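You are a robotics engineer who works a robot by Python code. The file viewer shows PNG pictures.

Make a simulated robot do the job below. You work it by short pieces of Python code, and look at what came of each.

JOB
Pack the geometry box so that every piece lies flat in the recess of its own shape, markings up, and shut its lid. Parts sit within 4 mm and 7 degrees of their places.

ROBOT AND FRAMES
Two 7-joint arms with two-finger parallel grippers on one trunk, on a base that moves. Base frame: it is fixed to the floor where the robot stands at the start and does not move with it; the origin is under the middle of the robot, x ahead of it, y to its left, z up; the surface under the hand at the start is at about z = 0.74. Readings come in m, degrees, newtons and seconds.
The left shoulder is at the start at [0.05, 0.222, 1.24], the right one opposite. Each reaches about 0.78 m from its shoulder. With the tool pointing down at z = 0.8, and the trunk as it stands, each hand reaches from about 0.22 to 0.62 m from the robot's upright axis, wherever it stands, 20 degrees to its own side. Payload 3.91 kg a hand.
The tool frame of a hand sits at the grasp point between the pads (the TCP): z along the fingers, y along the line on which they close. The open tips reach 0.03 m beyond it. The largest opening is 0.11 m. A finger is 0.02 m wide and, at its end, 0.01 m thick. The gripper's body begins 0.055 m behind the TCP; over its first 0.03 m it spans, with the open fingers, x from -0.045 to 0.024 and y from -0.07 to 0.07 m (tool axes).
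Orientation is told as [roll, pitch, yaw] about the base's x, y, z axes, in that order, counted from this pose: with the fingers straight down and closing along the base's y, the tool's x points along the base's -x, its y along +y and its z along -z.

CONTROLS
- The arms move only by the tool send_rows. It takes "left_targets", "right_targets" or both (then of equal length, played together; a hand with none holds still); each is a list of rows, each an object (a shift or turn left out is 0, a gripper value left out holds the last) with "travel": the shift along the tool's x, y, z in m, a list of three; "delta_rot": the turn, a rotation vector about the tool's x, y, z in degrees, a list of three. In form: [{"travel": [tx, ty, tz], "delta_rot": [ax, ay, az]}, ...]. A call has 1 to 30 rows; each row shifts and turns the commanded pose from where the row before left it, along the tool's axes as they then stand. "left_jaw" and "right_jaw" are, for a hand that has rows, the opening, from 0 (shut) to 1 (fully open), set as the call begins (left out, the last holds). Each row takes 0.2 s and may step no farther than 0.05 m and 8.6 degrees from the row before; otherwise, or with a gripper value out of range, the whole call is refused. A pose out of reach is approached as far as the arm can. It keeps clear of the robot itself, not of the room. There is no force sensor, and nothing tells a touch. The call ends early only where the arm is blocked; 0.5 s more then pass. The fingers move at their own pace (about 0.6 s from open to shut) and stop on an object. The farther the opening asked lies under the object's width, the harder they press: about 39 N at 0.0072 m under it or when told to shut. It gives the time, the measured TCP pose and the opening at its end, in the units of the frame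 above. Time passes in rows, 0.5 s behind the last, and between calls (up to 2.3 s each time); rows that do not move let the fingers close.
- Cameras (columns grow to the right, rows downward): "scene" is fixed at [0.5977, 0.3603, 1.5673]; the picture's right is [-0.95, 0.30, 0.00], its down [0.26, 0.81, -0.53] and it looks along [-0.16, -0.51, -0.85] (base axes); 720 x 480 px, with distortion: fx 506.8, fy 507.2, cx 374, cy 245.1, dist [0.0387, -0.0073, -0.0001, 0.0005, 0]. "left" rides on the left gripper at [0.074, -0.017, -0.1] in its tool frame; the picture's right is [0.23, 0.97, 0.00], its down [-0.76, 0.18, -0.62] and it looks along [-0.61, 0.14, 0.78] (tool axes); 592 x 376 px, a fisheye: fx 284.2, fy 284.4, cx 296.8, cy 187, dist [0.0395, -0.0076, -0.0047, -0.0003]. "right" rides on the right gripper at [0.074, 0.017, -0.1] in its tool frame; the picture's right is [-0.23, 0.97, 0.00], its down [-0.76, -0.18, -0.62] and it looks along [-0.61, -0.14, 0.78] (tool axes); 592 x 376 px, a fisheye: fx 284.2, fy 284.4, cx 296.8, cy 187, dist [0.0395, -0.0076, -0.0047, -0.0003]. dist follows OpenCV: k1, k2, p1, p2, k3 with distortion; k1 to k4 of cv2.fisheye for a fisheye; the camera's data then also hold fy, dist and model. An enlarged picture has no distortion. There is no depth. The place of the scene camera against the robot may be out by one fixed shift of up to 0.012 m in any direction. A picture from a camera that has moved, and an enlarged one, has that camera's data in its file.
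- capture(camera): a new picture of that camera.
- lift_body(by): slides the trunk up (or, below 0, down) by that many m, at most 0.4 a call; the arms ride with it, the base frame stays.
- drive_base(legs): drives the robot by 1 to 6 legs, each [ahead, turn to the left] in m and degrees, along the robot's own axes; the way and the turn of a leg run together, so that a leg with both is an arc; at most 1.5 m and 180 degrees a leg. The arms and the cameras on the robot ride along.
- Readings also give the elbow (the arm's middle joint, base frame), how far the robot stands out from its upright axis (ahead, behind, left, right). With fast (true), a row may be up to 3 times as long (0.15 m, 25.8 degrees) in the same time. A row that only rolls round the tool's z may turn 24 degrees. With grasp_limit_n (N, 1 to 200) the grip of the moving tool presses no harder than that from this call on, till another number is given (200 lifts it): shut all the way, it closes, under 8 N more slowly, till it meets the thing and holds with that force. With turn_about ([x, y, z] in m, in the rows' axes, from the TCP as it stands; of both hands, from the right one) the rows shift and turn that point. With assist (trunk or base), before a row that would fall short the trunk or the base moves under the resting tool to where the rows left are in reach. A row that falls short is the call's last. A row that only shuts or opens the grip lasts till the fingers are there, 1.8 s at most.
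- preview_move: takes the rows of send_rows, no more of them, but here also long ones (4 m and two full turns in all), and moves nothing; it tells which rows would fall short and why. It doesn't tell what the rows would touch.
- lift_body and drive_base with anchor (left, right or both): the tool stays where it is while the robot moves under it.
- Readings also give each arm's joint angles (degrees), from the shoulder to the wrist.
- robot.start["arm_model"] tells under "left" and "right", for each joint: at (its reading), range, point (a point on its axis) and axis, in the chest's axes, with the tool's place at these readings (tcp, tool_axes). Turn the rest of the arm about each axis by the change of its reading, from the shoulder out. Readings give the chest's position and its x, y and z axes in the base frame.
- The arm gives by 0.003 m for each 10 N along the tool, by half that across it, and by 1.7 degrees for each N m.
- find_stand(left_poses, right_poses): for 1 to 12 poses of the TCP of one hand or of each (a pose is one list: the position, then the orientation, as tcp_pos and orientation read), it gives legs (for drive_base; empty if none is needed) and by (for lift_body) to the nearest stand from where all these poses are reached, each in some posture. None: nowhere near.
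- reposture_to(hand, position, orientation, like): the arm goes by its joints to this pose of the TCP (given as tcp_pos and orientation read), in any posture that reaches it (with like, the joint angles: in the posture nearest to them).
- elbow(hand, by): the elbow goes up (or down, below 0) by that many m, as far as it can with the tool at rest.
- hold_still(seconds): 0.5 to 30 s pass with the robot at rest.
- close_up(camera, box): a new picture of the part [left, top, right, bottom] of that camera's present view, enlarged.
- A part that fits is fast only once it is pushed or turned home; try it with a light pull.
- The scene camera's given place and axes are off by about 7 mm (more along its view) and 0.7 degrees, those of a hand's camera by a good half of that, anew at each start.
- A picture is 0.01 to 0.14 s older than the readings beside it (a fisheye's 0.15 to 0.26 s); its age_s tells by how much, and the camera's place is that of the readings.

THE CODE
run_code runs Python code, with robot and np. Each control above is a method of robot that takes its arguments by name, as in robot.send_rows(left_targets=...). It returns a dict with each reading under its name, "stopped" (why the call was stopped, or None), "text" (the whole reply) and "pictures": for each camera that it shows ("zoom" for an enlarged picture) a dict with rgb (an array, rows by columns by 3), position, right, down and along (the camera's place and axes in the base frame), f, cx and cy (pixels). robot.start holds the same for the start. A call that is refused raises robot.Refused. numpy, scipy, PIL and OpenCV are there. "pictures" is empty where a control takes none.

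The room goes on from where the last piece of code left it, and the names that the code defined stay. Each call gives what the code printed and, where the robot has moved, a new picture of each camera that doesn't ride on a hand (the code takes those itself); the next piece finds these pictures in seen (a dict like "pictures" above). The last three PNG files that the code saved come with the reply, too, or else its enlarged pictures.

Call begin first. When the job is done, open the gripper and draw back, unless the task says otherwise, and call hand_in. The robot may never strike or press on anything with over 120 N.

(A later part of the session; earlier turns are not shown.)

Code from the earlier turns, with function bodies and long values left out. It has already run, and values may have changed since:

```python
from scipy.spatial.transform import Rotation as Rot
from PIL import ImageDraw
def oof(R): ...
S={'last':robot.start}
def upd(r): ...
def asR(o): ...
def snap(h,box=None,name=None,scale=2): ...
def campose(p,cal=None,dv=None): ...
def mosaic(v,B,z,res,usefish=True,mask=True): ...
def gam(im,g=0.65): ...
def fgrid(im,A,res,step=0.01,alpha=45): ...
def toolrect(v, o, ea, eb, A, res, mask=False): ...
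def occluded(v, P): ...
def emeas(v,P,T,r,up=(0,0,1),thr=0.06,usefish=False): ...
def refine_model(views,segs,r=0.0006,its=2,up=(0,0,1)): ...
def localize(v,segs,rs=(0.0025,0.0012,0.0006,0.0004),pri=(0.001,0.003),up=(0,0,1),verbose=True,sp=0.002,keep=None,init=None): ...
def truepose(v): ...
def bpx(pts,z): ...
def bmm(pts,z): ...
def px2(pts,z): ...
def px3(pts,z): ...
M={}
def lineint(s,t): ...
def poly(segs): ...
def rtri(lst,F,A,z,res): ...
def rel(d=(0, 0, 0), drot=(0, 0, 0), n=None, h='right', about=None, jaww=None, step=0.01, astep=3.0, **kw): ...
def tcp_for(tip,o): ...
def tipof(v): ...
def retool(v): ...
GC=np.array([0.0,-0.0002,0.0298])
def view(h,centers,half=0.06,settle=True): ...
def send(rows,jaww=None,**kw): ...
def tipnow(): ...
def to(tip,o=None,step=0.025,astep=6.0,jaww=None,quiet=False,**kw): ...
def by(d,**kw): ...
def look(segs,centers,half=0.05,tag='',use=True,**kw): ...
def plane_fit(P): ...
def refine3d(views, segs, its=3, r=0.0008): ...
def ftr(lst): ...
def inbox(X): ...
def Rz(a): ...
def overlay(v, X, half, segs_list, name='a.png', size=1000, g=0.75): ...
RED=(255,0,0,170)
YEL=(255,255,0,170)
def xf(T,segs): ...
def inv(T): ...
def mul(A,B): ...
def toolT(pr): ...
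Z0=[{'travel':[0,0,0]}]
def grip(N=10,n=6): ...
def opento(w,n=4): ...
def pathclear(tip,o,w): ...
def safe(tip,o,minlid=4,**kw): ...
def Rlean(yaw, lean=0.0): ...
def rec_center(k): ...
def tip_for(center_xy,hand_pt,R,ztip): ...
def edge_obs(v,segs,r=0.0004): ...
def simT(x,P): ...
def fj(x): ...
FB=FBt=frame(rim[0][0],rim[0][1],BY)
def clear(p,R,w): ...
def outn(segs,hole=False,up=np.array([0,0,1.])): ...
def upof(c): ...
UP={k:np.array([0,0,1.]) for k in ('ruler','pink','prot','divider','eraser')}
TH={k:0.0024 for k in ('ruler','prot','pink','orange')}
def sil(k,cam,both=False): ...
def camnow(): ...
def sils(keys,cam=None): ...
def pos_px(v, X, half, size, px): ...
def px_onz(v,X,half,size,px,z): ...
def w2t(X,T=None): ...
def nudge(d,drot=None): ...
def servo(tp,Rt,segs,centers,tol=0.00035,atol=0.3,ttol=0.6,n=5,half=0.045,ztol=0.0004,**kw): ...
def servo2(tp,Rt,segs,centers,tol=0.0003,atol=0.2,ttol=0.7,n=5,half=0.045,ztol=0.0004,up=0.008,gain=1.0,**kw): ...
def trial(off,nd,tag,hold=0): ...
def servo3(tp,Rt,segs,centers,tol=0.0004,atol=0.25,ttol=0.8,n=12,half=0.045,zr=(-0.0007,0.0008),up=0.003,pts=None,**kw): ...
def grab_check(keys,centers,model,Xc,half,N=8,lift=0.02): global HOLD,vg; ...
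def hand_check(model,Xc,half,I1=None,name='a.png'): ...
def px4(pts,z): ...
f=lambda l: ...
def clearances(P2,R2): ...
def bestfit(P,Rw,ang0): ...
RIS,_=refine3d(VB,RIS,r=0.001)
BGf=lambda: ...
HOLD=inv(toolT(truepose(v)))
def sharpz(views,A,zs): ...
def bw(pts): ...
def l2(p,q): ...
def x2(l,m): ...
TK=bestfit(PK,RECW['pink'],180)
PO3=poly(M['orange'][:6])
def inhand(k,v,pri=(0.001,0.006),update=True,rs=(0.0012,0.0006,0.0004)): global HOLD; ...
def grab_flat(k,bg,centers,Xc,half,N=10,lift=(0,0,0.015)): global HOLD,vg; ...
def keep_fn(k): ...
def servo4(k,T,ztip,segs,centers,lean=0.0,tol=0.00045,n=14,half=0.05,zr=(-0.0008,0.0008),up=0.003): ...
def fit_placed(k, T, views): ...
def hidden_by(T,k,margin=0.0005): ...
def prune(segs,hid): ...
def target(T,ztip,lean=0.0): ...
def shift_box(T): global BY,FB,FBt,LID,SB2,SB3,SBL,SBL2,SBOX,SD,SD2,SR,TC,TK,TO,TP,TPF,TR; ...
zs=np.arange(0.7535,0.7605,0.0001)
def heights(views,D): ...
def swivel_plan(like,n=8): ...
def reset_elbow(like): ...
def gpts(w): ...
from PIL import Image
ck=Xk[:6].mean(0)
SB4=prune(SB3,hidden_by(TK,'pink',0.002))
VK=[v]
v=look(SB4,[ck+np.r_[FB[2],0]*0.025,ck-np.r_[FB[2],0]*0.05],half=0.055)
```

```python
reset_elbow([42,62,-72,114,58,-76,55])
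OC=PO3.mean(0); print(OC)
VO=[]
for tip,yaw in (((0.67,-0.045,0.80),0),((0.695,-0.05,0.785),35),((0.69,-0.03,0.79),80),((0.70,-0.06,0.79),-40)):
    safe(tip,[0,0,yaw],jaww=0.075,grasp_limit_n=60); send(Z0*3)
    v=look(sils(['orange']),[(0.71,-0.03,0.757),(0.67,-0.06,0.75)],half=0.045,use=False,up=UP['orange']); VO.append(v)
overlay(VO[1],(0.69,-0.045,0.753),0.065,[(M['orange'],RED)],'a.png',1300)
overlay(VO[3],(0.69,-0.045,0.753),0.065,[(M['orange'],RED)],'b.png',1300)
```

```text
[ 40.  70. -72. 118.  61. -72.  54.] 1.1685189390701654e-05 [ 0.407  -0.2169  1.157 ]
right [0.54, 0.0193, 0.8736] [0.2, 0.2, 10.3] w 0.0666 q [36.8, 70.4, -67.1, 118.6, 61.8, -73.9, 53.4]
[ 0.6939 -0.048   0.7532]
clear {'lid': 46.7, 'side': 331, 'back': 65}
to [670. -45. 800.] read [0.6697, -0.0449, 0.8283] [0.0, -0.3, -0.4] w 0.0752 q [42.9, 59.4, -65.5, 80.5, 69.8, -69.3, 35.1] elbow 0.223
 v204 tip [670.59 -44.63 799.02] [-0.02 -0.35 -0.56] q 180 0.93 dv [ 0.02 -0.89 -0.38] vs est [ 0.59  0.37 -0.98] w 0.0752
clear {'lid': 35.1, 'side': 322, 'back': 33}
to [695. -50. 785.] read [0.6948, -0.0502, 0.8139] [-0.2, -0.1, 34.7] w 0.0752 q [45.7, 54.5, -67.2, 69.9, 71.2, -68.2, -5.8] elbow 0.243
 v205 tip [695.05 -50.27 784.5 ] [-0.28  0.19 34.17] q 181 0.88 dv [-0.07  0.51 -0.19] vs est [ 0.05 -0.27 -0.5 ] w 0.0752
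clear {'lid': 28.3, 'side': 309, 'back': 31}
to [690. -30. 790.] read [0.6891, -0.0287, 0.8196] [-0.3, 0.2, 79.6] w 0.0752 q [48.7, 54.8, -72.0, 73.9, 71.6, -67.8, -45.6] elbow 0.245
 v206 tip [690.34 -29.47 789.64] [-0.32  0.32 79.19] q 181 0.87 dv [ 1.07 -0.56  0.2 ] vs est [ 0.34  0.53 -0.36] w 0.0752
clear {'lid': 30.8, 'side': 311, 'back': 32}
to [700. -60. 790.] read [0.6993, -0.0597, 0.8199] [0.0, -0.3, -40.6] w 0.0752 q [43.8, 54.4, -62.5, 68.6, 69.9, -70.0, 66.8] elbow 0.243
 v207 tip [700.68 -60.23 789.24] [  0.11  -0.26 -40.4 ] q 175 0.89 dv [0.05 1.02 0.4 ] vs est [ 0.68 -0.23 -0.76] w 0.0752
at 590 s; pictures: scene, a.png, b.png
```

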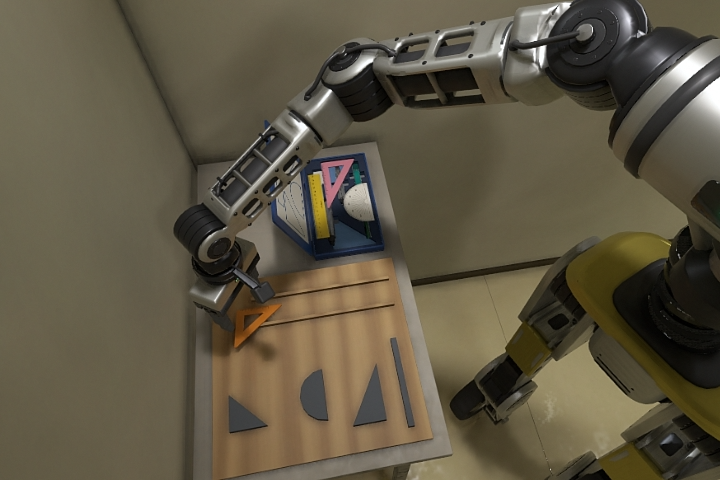

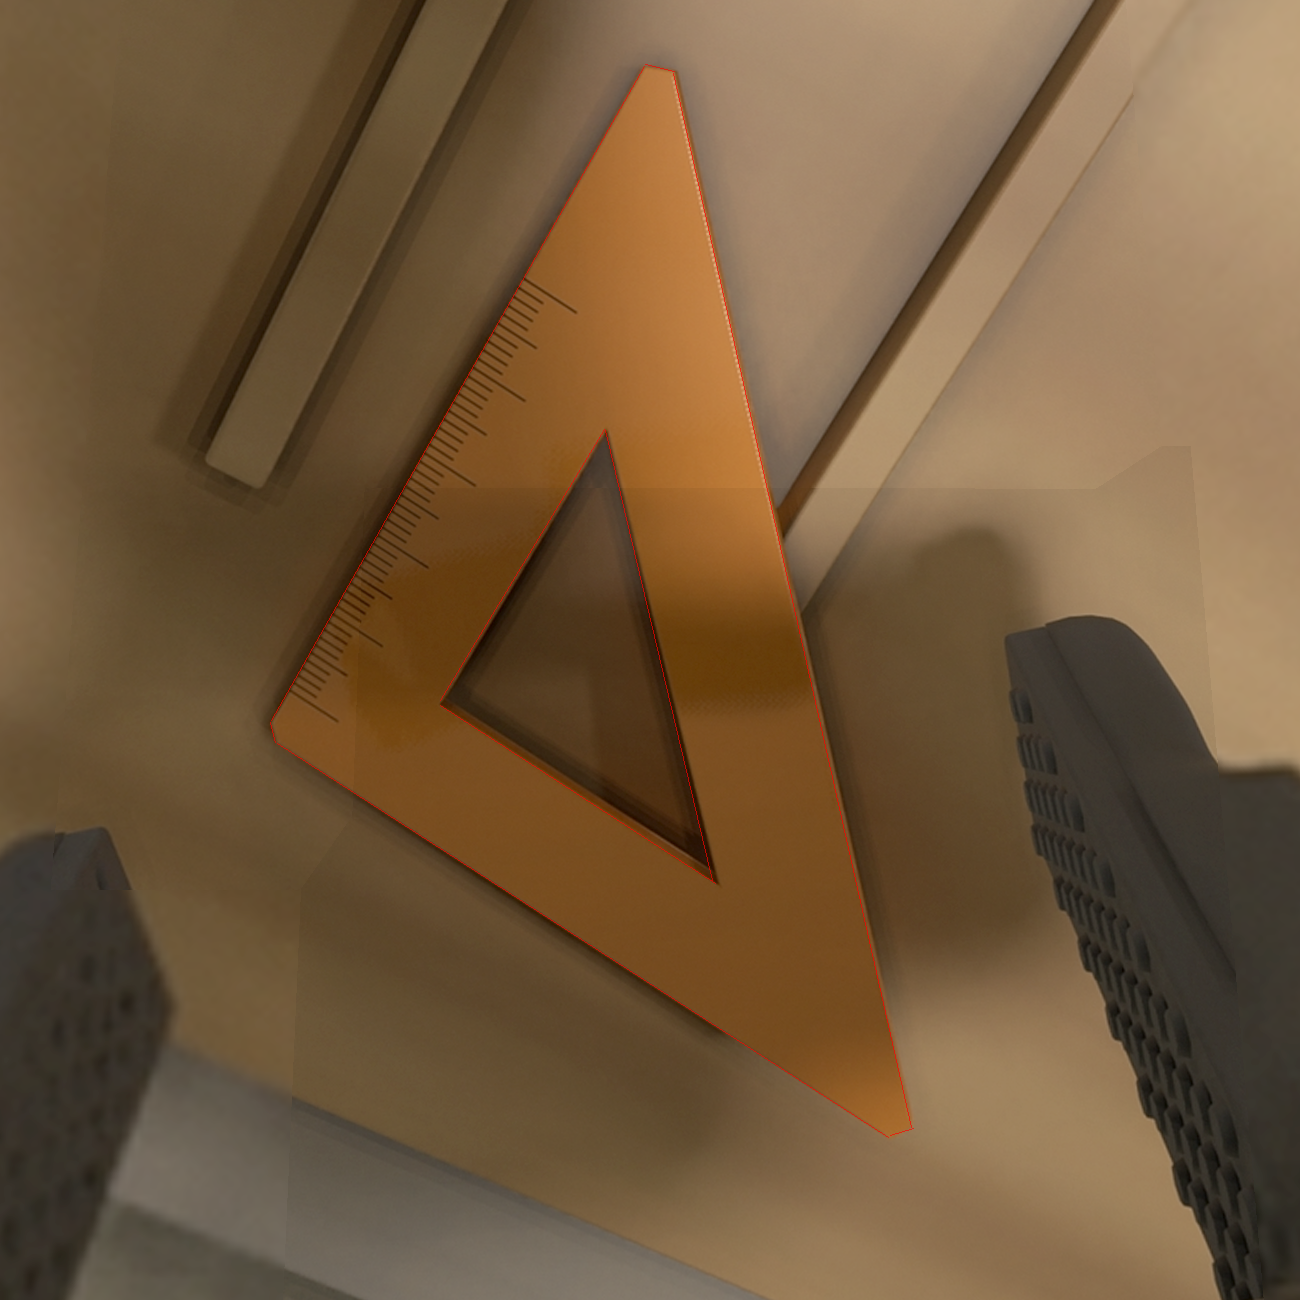

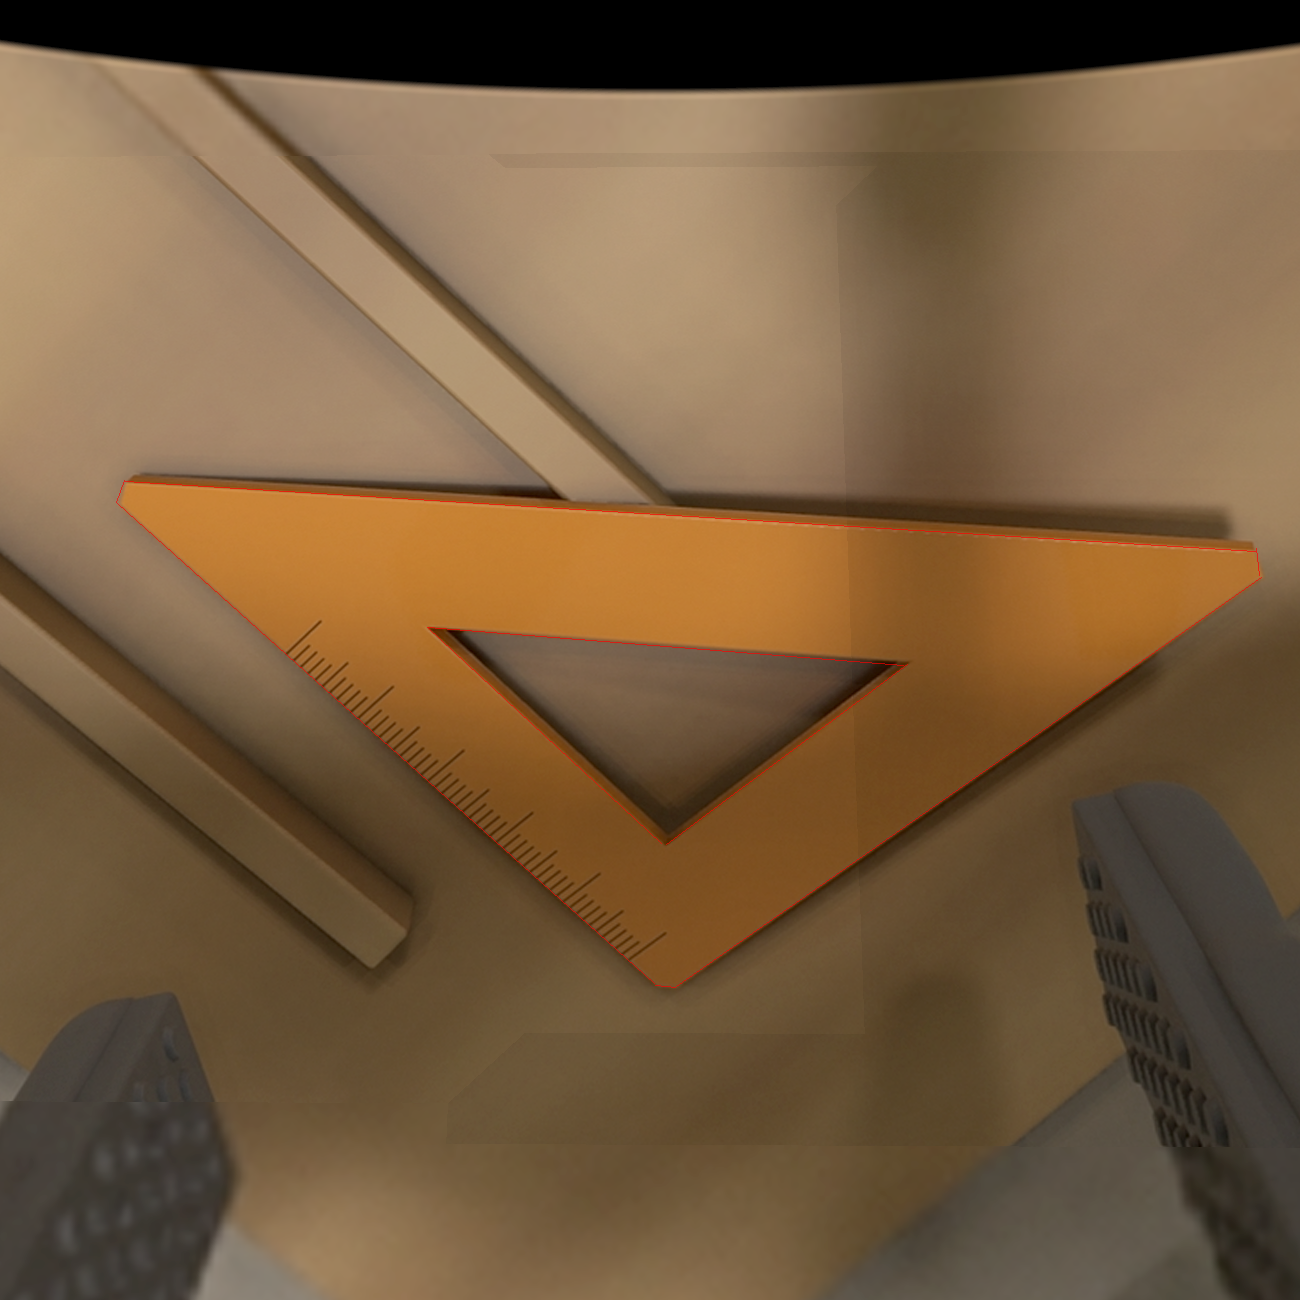

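```python
for v in VO: print(np.round(v['dv'][:3]*1000,2),np.round(np.degrees(v['dv'][3:]),2))
# mean correction of the piece implied by the views
BO=(0.62,0.745,-0.10,0.015)
ims=[]
for z in (0.7533,):
    for v in VO:
        im,ok=mosaic(v,BO,z,0.0002)
        I=Image.fromarray(gam(im,0.7)); d=ImageDraw.Draw(I,'RGBA')
        for x in np.arange(0.62,0.746,0.01): r_=(BO[1]-x)/0.0002; d.line([(0,r_),(I.width,r_)],fill=(255,0,0,50)); d.text((2,r_),'%d'%round(x*1000),fill=(255,255,0,255))
        for y in np.arange(-0.10,0.016,0.01): c_=(BO[3]-y)/0.0002; d.line([(c_,0),(c_,I.height)],fill=(255,0,0,50)); d.text((c_+2,2),'%d'%round(y*1000),fill=(255,255,0,255))
        ims.append(np.array(I))
Image.fromarray(np.vstack([np.hstack(ims[:2]),np.hstack(ims[2:])])).save('a.png')
```

```text
[ 0.02 -0.89 -0.38] [-0.04  0.03 -0.28]
[-0.07  0.51 -0.19] [-0.2   0.05 -0.34]
[ 1.07 -0.56  0.2 ] [-0.25  0.09 -0.44]
[0.05 1.02 0.4 ] [ 0.01  0.03 -0.15]
at 590 s; pictures: a.png
```

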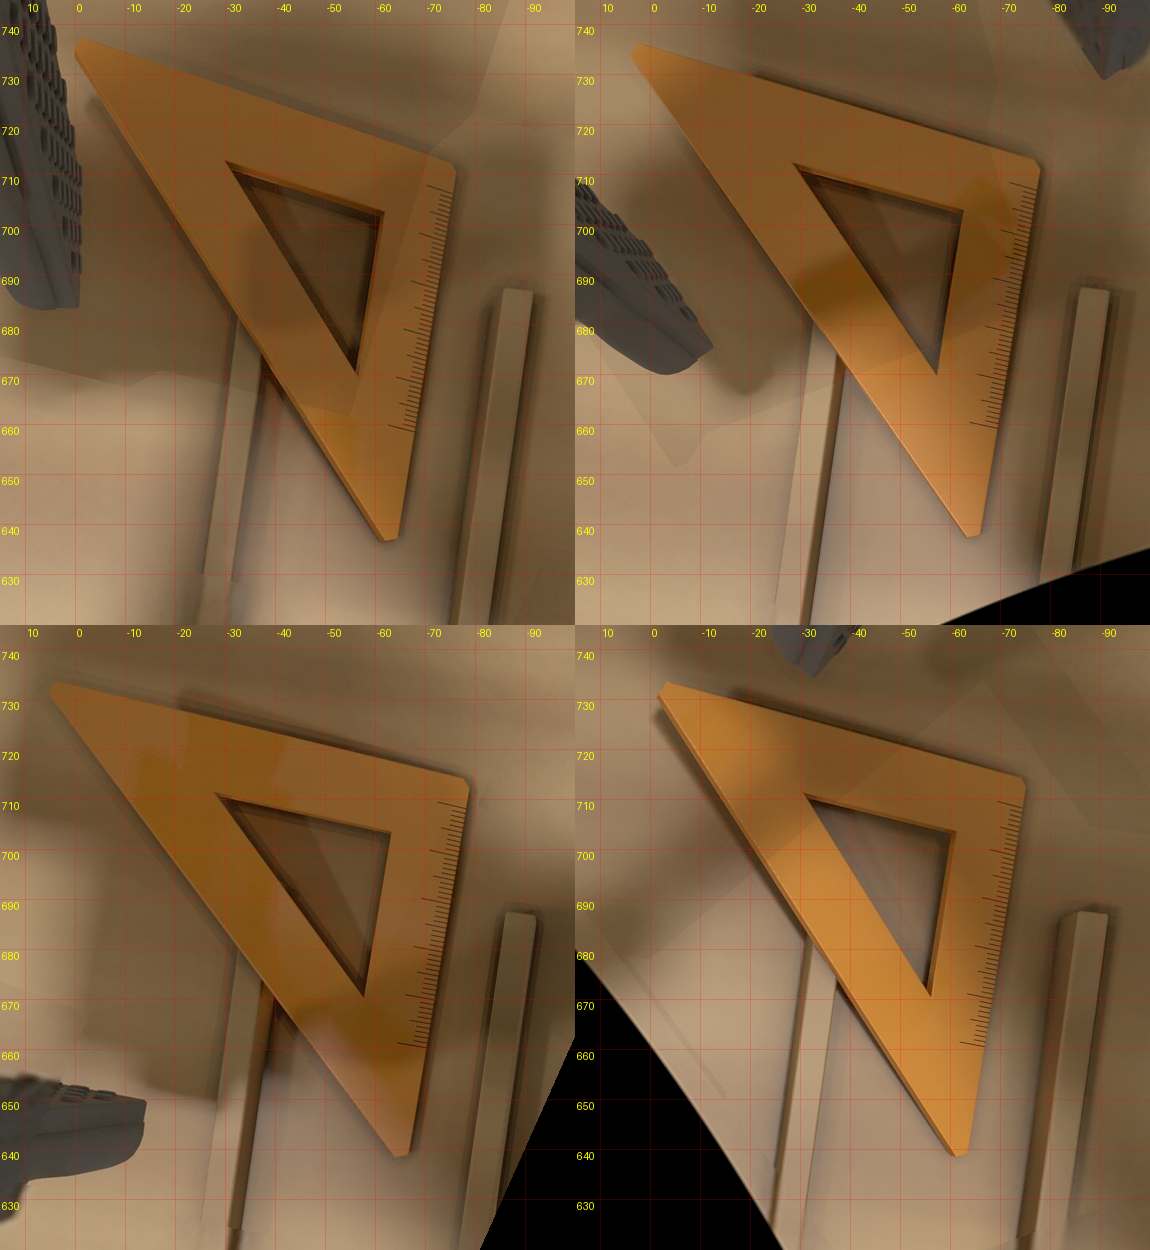

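```python
v=VO[3]
I1=overlay(v,(0.688,-0.085,0.75),0.012,[],None,650,0.6)
I2=overlay(v,(0.716,-0.077,0.747),0.012,[(M['orange'],RED)],None,650,0.6)
I3=overlay(VO[2],(0.716,-0.077,0.747),0.012,[(M['orange'],RED)],None,650,0.6)
I4=overlay(VO[0],(0.638,-0.064,0.748),0.012,[(M['orange'],RED)],None,650,0.6)
Image.fromarray(np.vstack([np.hstack([I1,I2]),np.hstack([I3,I4])])).save('a.png')
# fingertip outline in the plane of each pad
p,R=truepose(v); w=v['w']
vv=view('right',[p+R@np.array([0,w/2,0.022]),p+R@np.array([0,-w/2,0.022])],half=0.022)
out=[]
for s in (1,-1):
    A=(-0.034,-0.008,-0.014,0.014)
    im,ok=toolrect(vv,[0,GC[1]+s*w/2,0],[0,0,-1],[1,0,0],A,0.00005)
    out.append(np.array(fgrid(gam(im,0.5),A,0.00005,0.002)))
Image.fromarray(np.hstack(out)).save('b.png')
```

```text
at 590 s; pictures: scene, a.png, b.png
```

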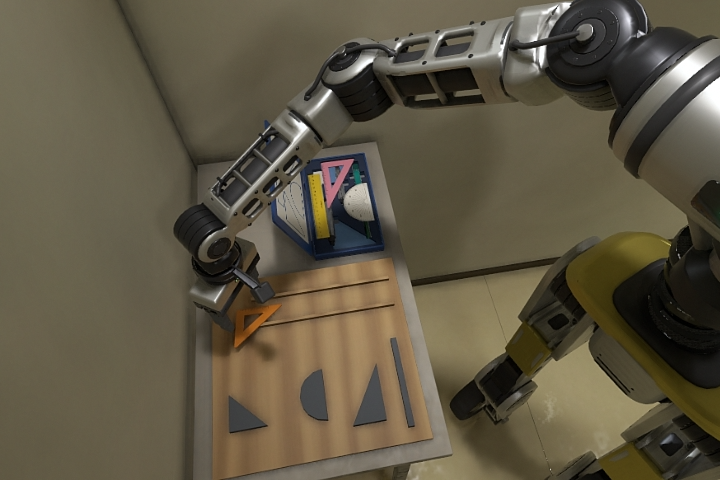

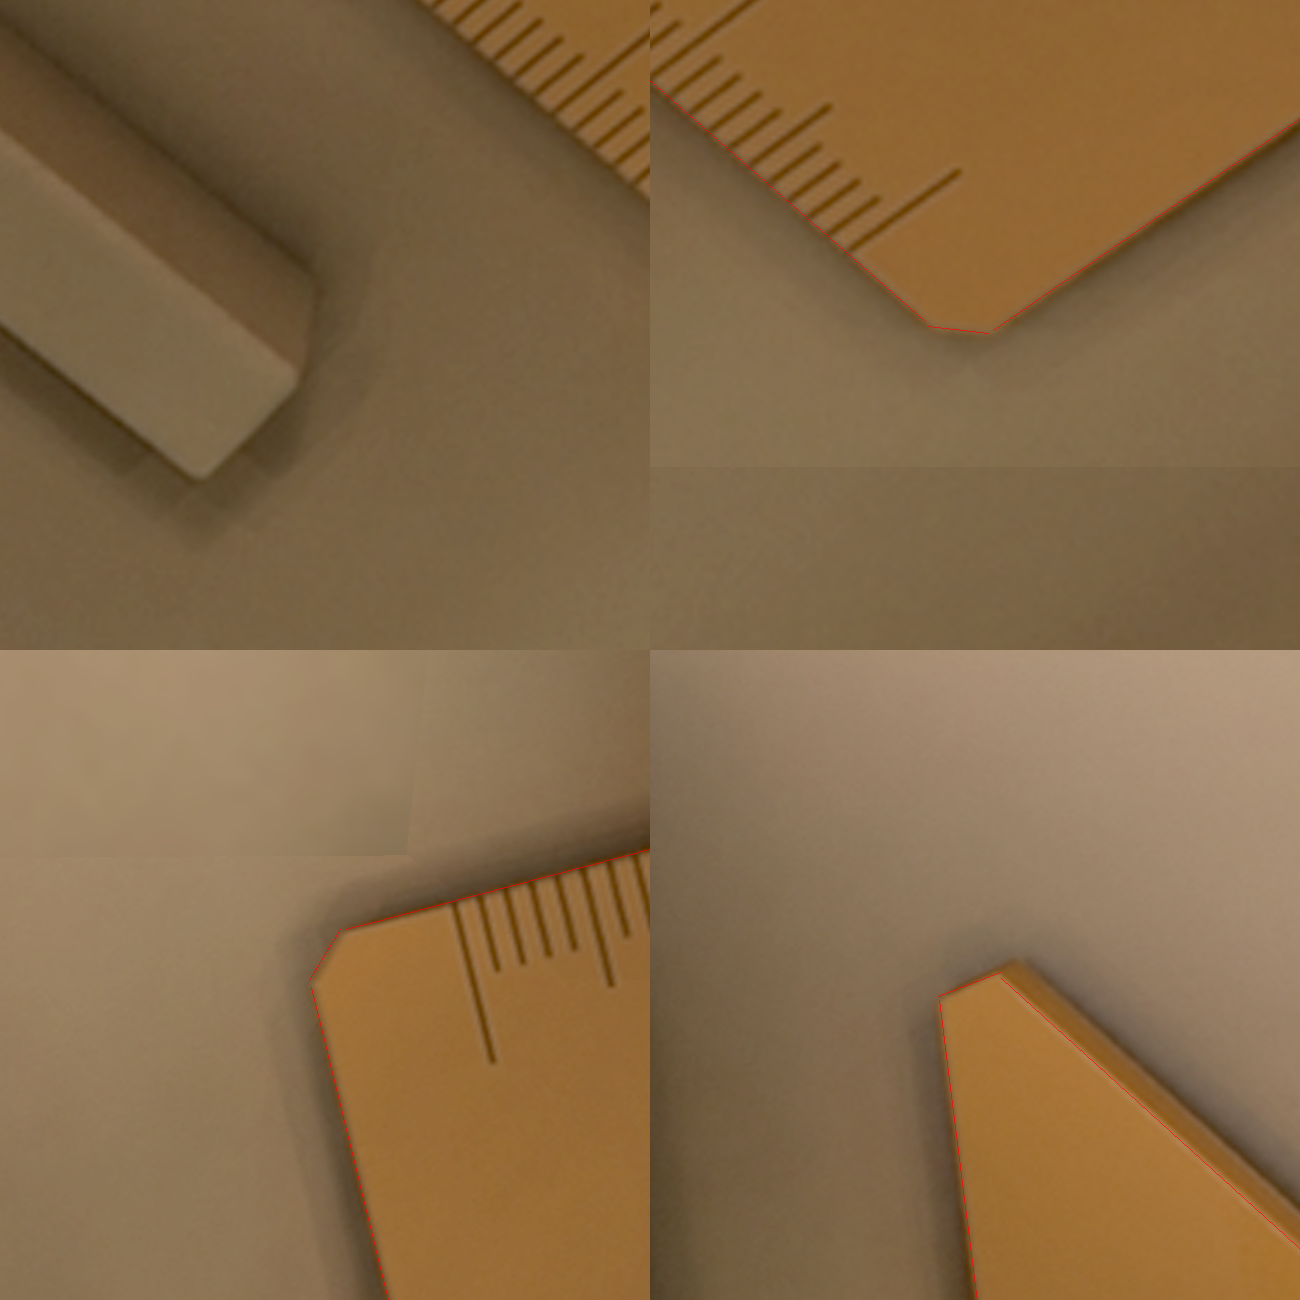

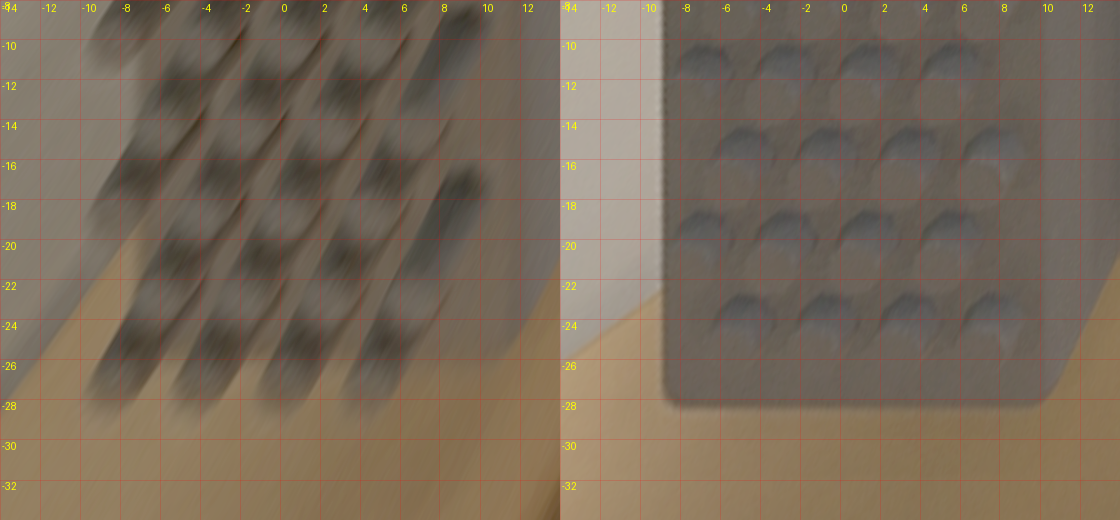

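```python
v=VO[3]
Xt=px_onz(v,(0.688,-0.085,0.75),0.012,650,(302,380),0.7533); print(Xt)
for z in (0.7445,0.745,0.7455,0.746,0.7465,0.747):
    print(z,np.round((px_onz(v,(0.688,-0.085,0.75),0.012,650,(319,283),z)-Xt)*1000,2))
# refine the orange plane from the top edges only (new views)
def rig_fit(views,k):
    # joint fit: rigid correction of the piece + small correction of each view
    out=[]
    for v in views:
        w=dict(v); c,_=campose(v['fish']); localize(w,sil(k,c),pri=(0.005,0.03),up=UP[k],verbose=False,init=v['dv'],rs=(0.0006,0.0004,0.0003))
        # the piece as seen from the read pose
        Tc=mul(toolT((v['tcp'],v['R'])),inv(toolT(truepose(w))))
        P=PO3@Tc[0].T+Tc[1]; print(w['q'],np.round(P[[0,2,3],2]*1000,2),np.round(Tc[0]@UP[k],4)); out.append(P)
    return np.mean(out,0)
Pm=rig_fit(VO,'orange'); print(np.round(Pm*1000,1))
```

```text
[ 0.688  -0.0857  0.7533]
0.7445 [-0.14 -0.72 -8.8 ]
0.745 [-0.22 -0.47 -8.3 ]
0.7455 [-0.31 -0.22 -7.8 ]
0.746 [-0.39  0.03 -7.3 ]
0.7465 [-0.48  0.29 -6.8 ]
0.747 [-0.56  0.54 -6.3 ]
(180, 0.9666666666666667) [765.12 746.87 747.75] [-0.0255 -0.2316  0.9725]
(178, 0.9213483146067416) [765.15 746.59 747.58] [-0.0248 -0.2356  0.9715]
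(177, 0.9152542372881356) [764.91 745.78 747.93] [-0.0104 -0.2454  0.9694]
(167, 0.9520958083832335) [764.56 746.28 747.29] [-0.0245 -0.2321  0.9724]
[[728.2  -2.8 764.9]
 [716.7 -76.7 746.7]
 [714.9 -77.9 746.4]
 [638.4 -65.8 747.6]
 [638.  -63.3 748.2]
 [726.   -1.  765.3]]
at 590 s; pictures: none, as the robot has not moved
```

```python
safe((0.67,-0.02,0.81),[0,0,0])
safe((0.60,0.09,0.80),[0,0,0]); send(Z0*3)
vr=view('right',[(0.59,0.10,0.753)],half=0.06); vr['dv']=np.zeros(6)
BR=(0.53,0.68,0.03,0.18)
def wgrid(im,B_,res,step=0.01):
    I=Image.fromarray(im); d=ImageDraw.Draw(I,'RGBA')
    for x in np.arange(np.ceil(B_[0]/step)*step,B_[1]+1e-9,step): r_=(B_[1]-x)/res; d.line([(0,r_),(I.width,r_)],fill=(255,0,0,50)); d.text((2,r_),'%d'%round(x*1000),fill=(255,255,0,255))
    for y in np.arange(np.ceil(B_[2]/step)*step,B_[3]+1e-9,step): c_=(B_[3]-y)/res; d.line([(c_,0),(c_,I.height)],fill=(255,0,0,50)); d.text((c_+2,2),'%d'%round(y*1000),fill=(255,255,0,255))
    return I
im,ok=mosaic(vr,BR,0.7534,0.00015); wgrid(gam(im,0.7),BR,0.00015).save('a.png')
print(RIS)
```

```text
clear {'lid': 60.1, 'side': 318, 'back': 32}
to [670. -20. 810.] read [0.6698, -0.0188, 0.8413] [-0.4, -0.3, -0.1] w 0.0752 q [44.3, 57.7, -65.2, 83.4, 67.9, -72.7, 39.1] elbow 0.228
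clear {'lid': 69.5, 'side': 356, 'back': 68}
to [600.  90. 800.] read [0.5981, 0.0903, 0.8302] [-0.4, -0.3, -0.4] w 0.0752 q [42.1, 50.5, -69.8, 99.2, 57.6, -77.2, 62.5] elbow 0.258
[array([[0.7574, 0.1264, 0.7522],
       [0.701 , 0.1305, 0.7533]]), array([[0.7027, 0.1316, 0.7533],
       [0.7382, 0.0855, 0.7531]]), array([[0.7534, 0.0806, 0.7528],
       [0.7598, 0.1242, 0.7521]])]
at 595 s; pictures: scene, a.png
```

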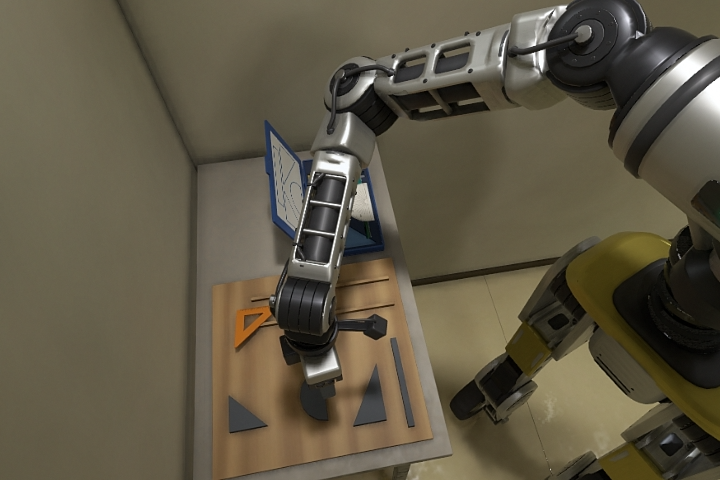

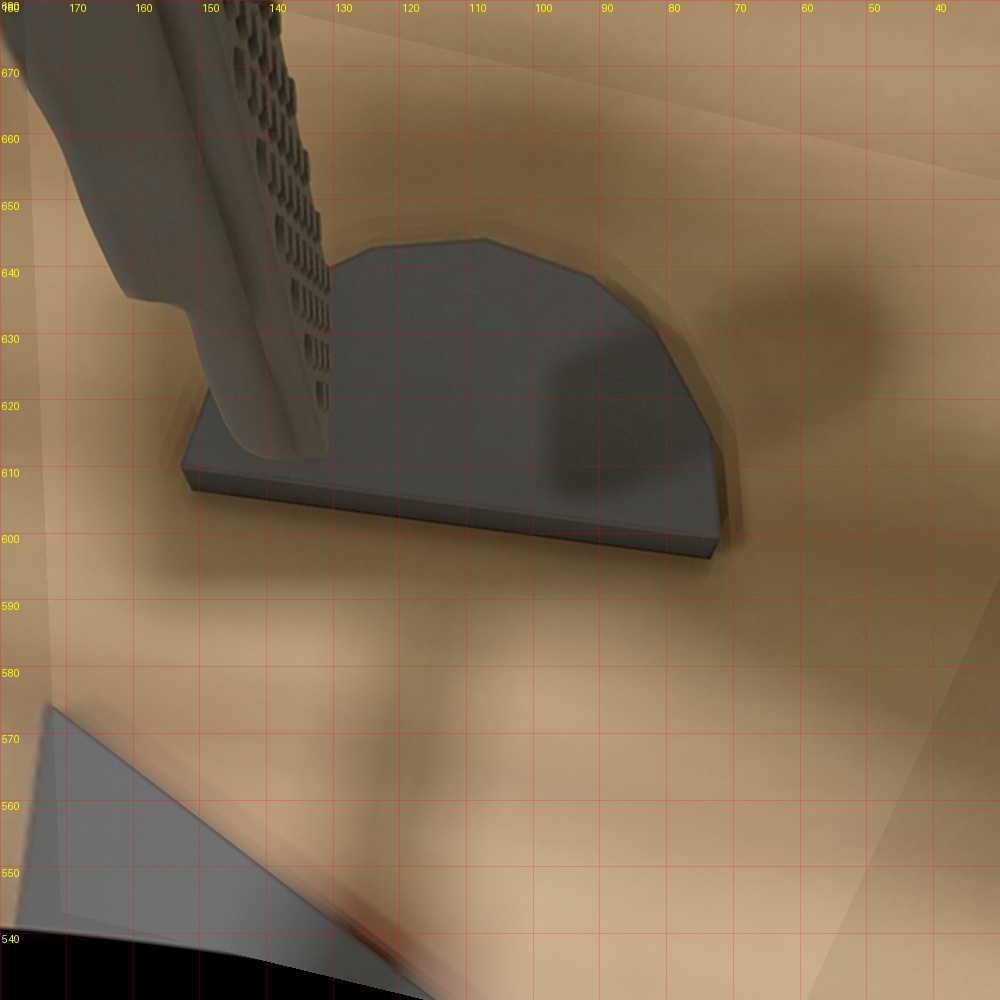

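```python
Fa,Ca,Cb,Na,Nb,Fb=PO3
e1=(Ca-Fa)/np.linalg.norm(Ca-Fa); e2=(Nb-Fb)/np.linalg.norm(Nb-Fb)
t=np.linalg.lstsq(np.c_[e1,-e2],Fb-Fa,rcond=None)[0]; AP=Fa+t[0]*e1
eb=(e1+e2)/np.linalg.norm(e1+e2); ha=np.arccos(e1@e2)/2; uo=UP['orange']
print(AP,np.degrees(ha),eb)
sB=0.052
Rfull=np.c_[eb,np.cross(-uo,eb),-uo]; print(oof(Rfull),np.linalg.det(Rfull))
def poseB(fx,depth=0.0035):
    # fx: share of the piece's tilt about the closing line that the tool follows
    ang=np.arcsin(-eb[2])
    cands=[Rfull@Rot.from_rotvec([0,s*ang*(1-fx),0]).as_matrix() for s in (1,-1)]
    R=min(cands,key=lambda R:abs(R[2,0]))
    mid=AP+eb*sB*np.cos(ha)-uo*TH['orange']/2
    return mid-R@np.array([0.010,0,-(depth+TH['orange']/2)]),R
for fx in (1,0.7,0.5,0):
    tp,R=poseB(fx); w=2*sB*np.sin(ha)
    G=tp-R@GC+gpts(w+0.008)@R.T
    print(fx,np.round(tp*1000,1),np.round(oof(R),1),round(w,4),clear(tp-R@GC,R,w+0.008),clear(tp-R@GC-R[:,2]*0.015,R,w+0.008),'lowest',np.round(G[np.argmin(G[:,2])]*1000,1))
```

```text
[0.7293 0.0007 0.7654] 22.5944859940527 [-0.5237 -0.8269 -0.2048]
[  6.0066 -11.8159  57.6557] 1.0
1 [709.5 -29.5 752.1] [  6.  -11.8  57.7] 0.04 {'lid': 16.5, 'side': 287, 'back': 15} {'lid': 22.2, 'side': 284, 'back': 15} lowest [733.1 -55.1 746.4]
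0.7 [709.4 -29.6 751.5] [ 5.9 -8.3 58. ] 0.04 {'lid': 26.9, 'side': 295, 'back': 11} {'lid': 30.8, 'side': 292, 'back': 10} lowest [732.9 -55.3 746.4]
0.5 [709.3 -29.7 751. ] [ 5.9 -5.9 58.3] 0.04 {'lid': 34.2, 'side': 300, 'back': 8} {'lid': 34.9, 'side': 298, 'back': 7} lowest [732.8 -55.5 746.3]
0 [709. -30. 750.] [ 5.9 -0.1 58.9] 0.04 {'lid': 47.7, 'side': 314, 'back': 2} {'lid': 46.0, 'side': 314, 'back': 0} lowest [732.5 -55.9 746.3]
at 595 s; pictures: none, as the robot has not moved
```

```python
tpB,RB=poseB(0.88,0.0027)
safe((0.68,-0.01,0.80),[0,0,50],jaww=0.049,grasp_limit_n=60)
safe(tpB+[0,0,0.022],RB,step=0.012,astep=3); send(Z0*3)
CO=[(0.705,-0.03,0.757),(0.675,-0.06,0.75)]
v=look(sils(['orange']),CO,half=0.045,up=UP['orange'])
snap('scene',[170,170,370,370],'b.png',2)
overlay(v,(0.695,-0.04,0.755),0.06,[(M['orange'],RED)],'a.png',1100)
```

```text
clear {'lid': 60.0, 'side': 344, 'back': 49}
to [680. -10. 800.] read [0.6785, -0.0106, 0.8304] [-0.2, -0.3, 49.9] w 0.0489 q [47.9, 55.5, -70.6, 79.7, 69.6, -69.9, -11.3] elbow 0.241
clear {'lid': 29.4, 'side': 290, 'back': 13}
to [709.5 -29.7 774.6] read [0.7091, -0.035, 0.8043] [5.7, -10.2, 57.6] w 0.0489 q [44.9, 52.3, -65.2, 61.1, 84.5, -62.3, -41.9] elbow 0.253
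 v210 tip [709.21 -30.97 774.84] [ 5.73 -9.77 57.15] q 181 0.90 dv [ 0.98 -0.53  0.39] vs est [-0.24 -1.28  0.2 ] w 0.0489
at 600 s; pictures: scene, b.png, a.png
```

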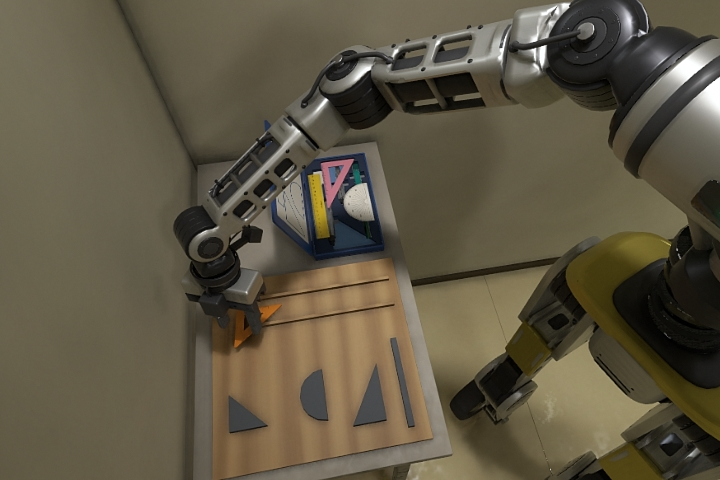

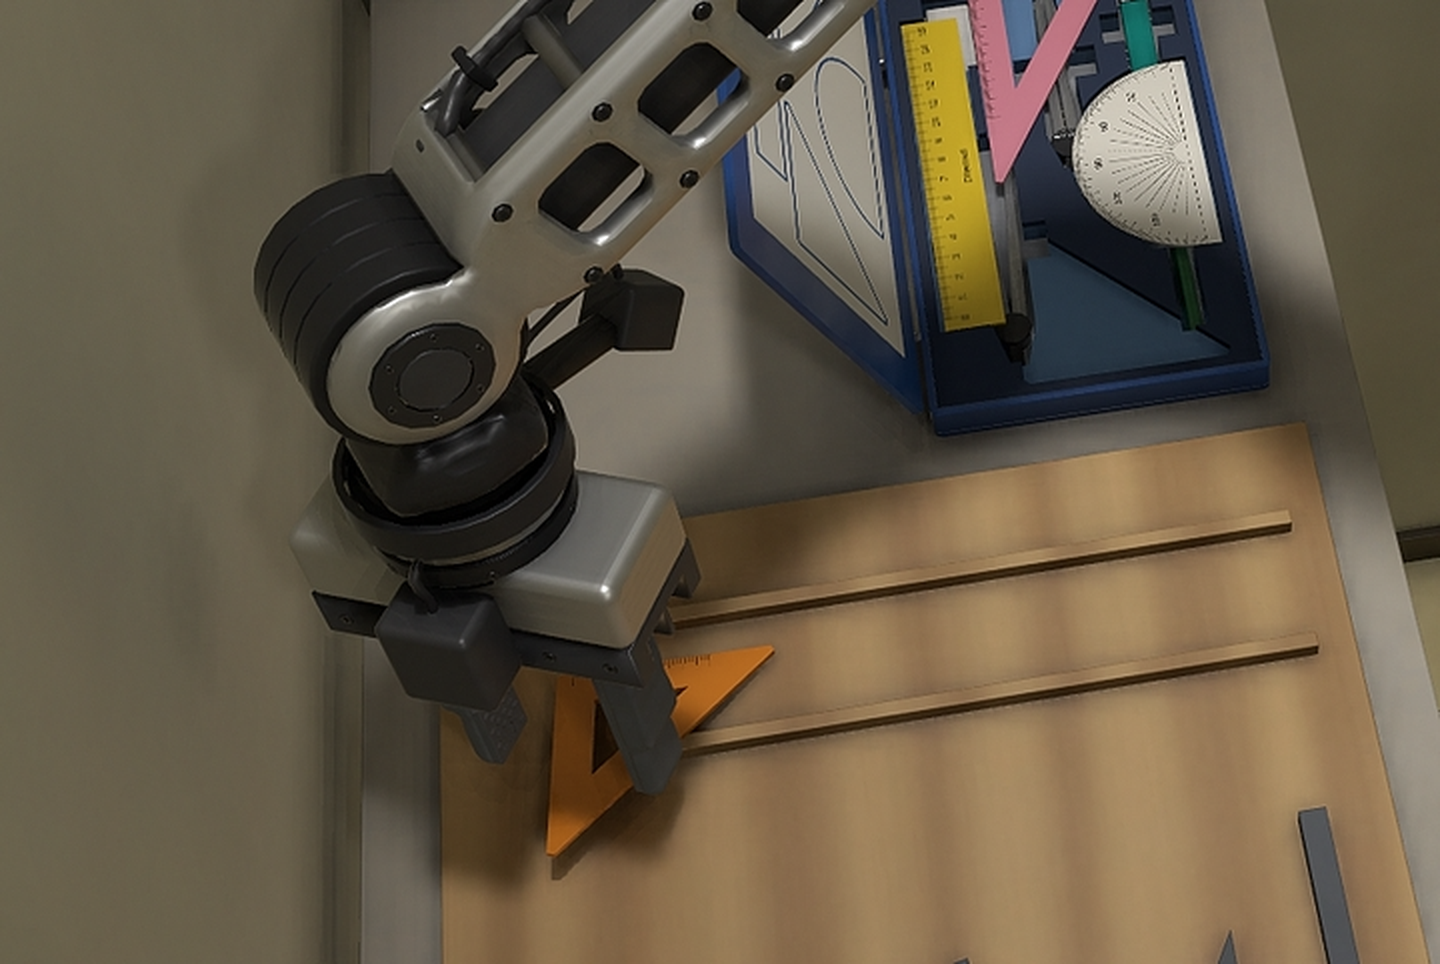

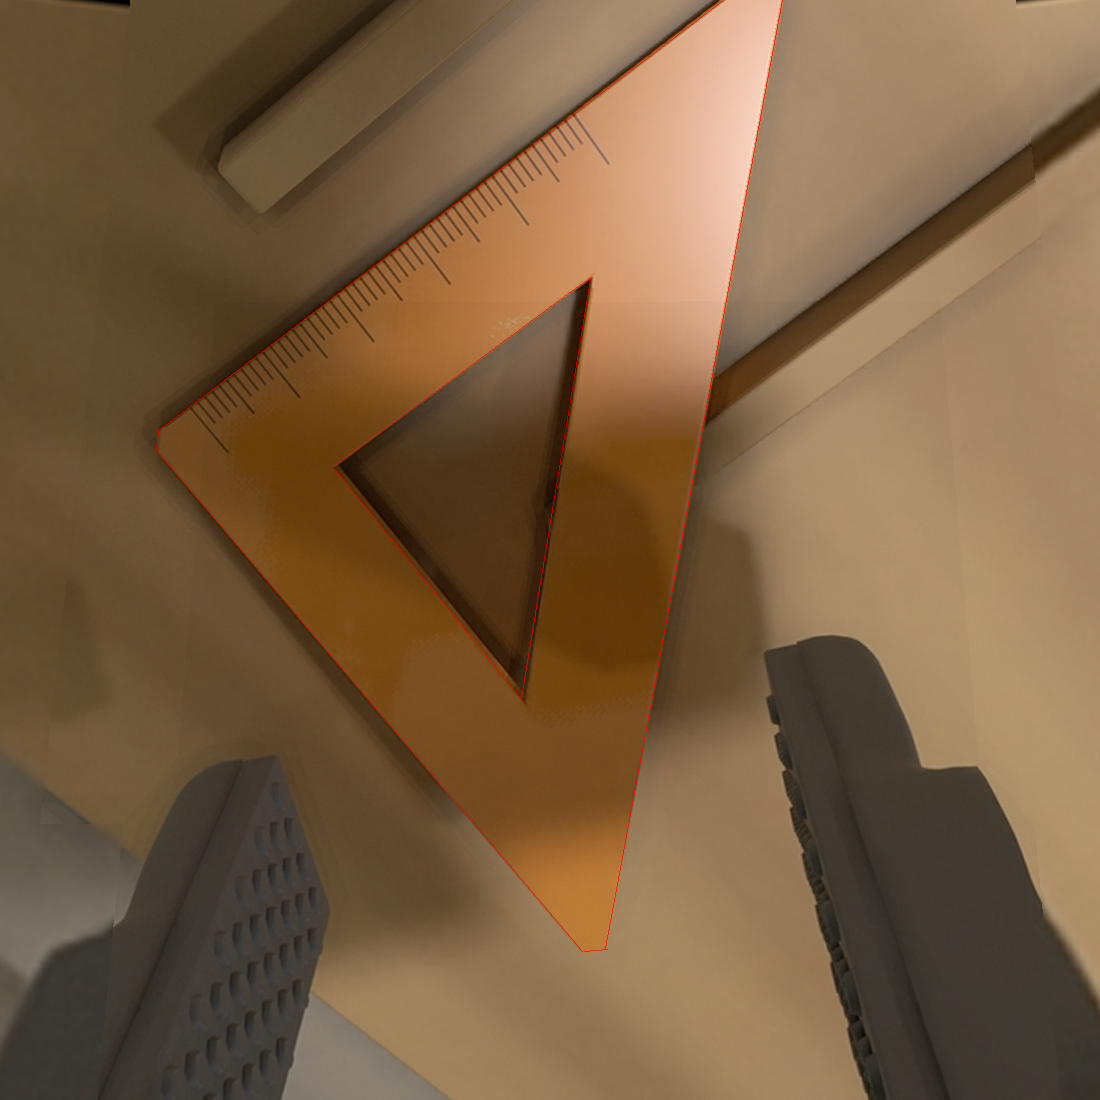

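```python
safe(tpB+[0,0,0.008],RB,step=0.005); send(Z0*3)
v=look(sils(['orange']),CO,half=0.045,up=UP['orange'])
to(tpB,RB,step=0.003); send(Z0*3)
v=look(sils(['orange']),CO,half=0.045,up=UP['orange'])
print(np.round(tpB*1000,1))
Hh=inv(toolT(S['est']))
print('apex in tool',np.round((Hh[0]@AP+Hh[1])*1000,1),'bisector',np.round(Hh[0]@eb,3),'normal',np.round(Hh[0]@uo,3))
overlay(v,(0.695,-0.04,0.755),0.06,[(M['orange'],RED)],'a.png',1100)
```

```text
clear {'lid': 24.7, 'side': 290, 'back': 13}
to [709.5 -29.7 760.6] read [0.7092, -0.0345, 0.7903] [5.8, -10.9, 58.0] w 0.0489 q [45.3, 50.8, -67.6, 58.0, 86.7, -60.0, -44.4] elbow 0.258
 v211 tip [709.95 -29.3  760.85] [  6.02 -10.42  57.69] q 181 0.85 dv [ 0.03 -1.08  0.81] vs est [0.5  0.39 0.21] w 0.0489
to [709.5 -29.7 752.6] read [0.7089, -0.0363, 0.7814] [5.9, -10.9, 58.5] w 0.0489 q [44.7, 49.8, -67.4, 56.0, 86.9, -59.3, -46.2] elbow 0.264
 v212 tip [709.04 -30.2  751.97] [  5.96 -10.54  58.22] q 181 0.86 dv [ 0.39 -1.43 -0.49] vs est [-0.42 -0.51 -0.67] w 0.0489
[709.5 -29.7 752.6]
apex in tool [-38.7  -0.5  23.3] bisector [1.    0.007 0.023] normal [ 0.023  0.001 -1.   ]
at 604 s; pictures: scene, a.png
```

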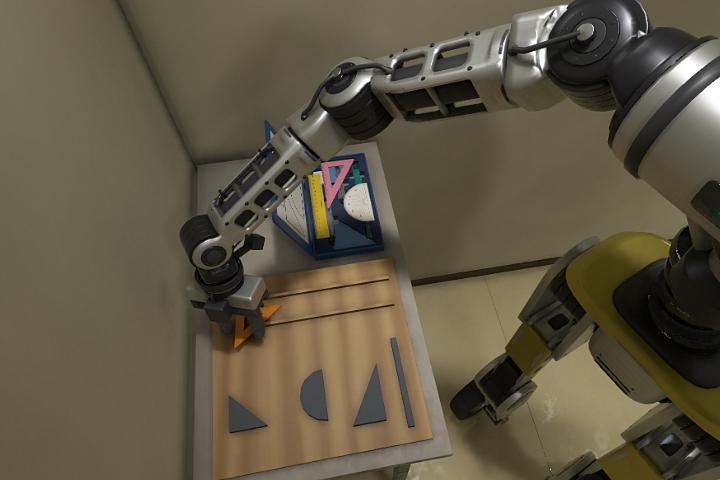

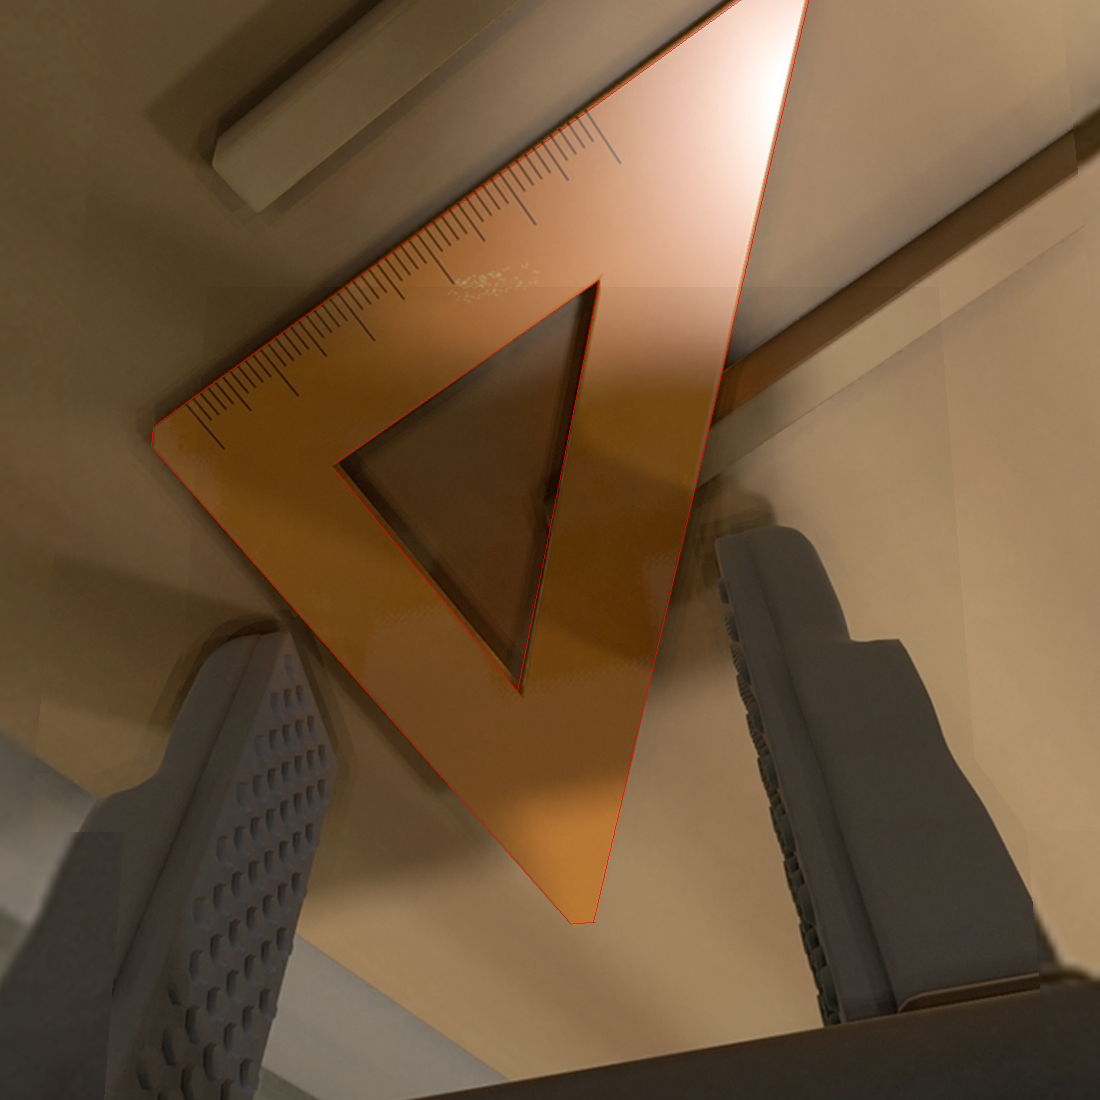

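```python
HOLD=inv(toolT(S['est']))
r=send(Z0*4,jaww=0.0365,grasp_limit_n=5); print(r['clock'],r['right_grip_width'])
for i in range(4):
    r=upd(robot.hold_still(seconds=0.5)); print(r['clock'],r['right_grip_width'])
v=view('right',CO,half=0.045); inhand('orange',v,pri=(0.002,0.01),rs=(0.0025,0.0012,0.0006,0.0004)); v['dv']=np.zeros(6); print(v['w'])
Tm=mul(toolT(truepose(v)),HOLD); overlay(v,(0.695,-0.04,0.755),0.06,[(xf(Tm,M['orange']),RED)],'a.png',1100)
```

```text
605.7 0.0391
606.2 0.0391
606.7 0.0391
607.2 0.0391
607.8 0.0391
in hand: q 238 0.85 shift mean [ 0.08 -0.25  0.08] max [0.6  1.12 0.69] turn [0.9  0.63 0.87] normal [ 0.012  0.017 -1.   ]
0.0391
at 608 s; pictures: scene, a.png
```

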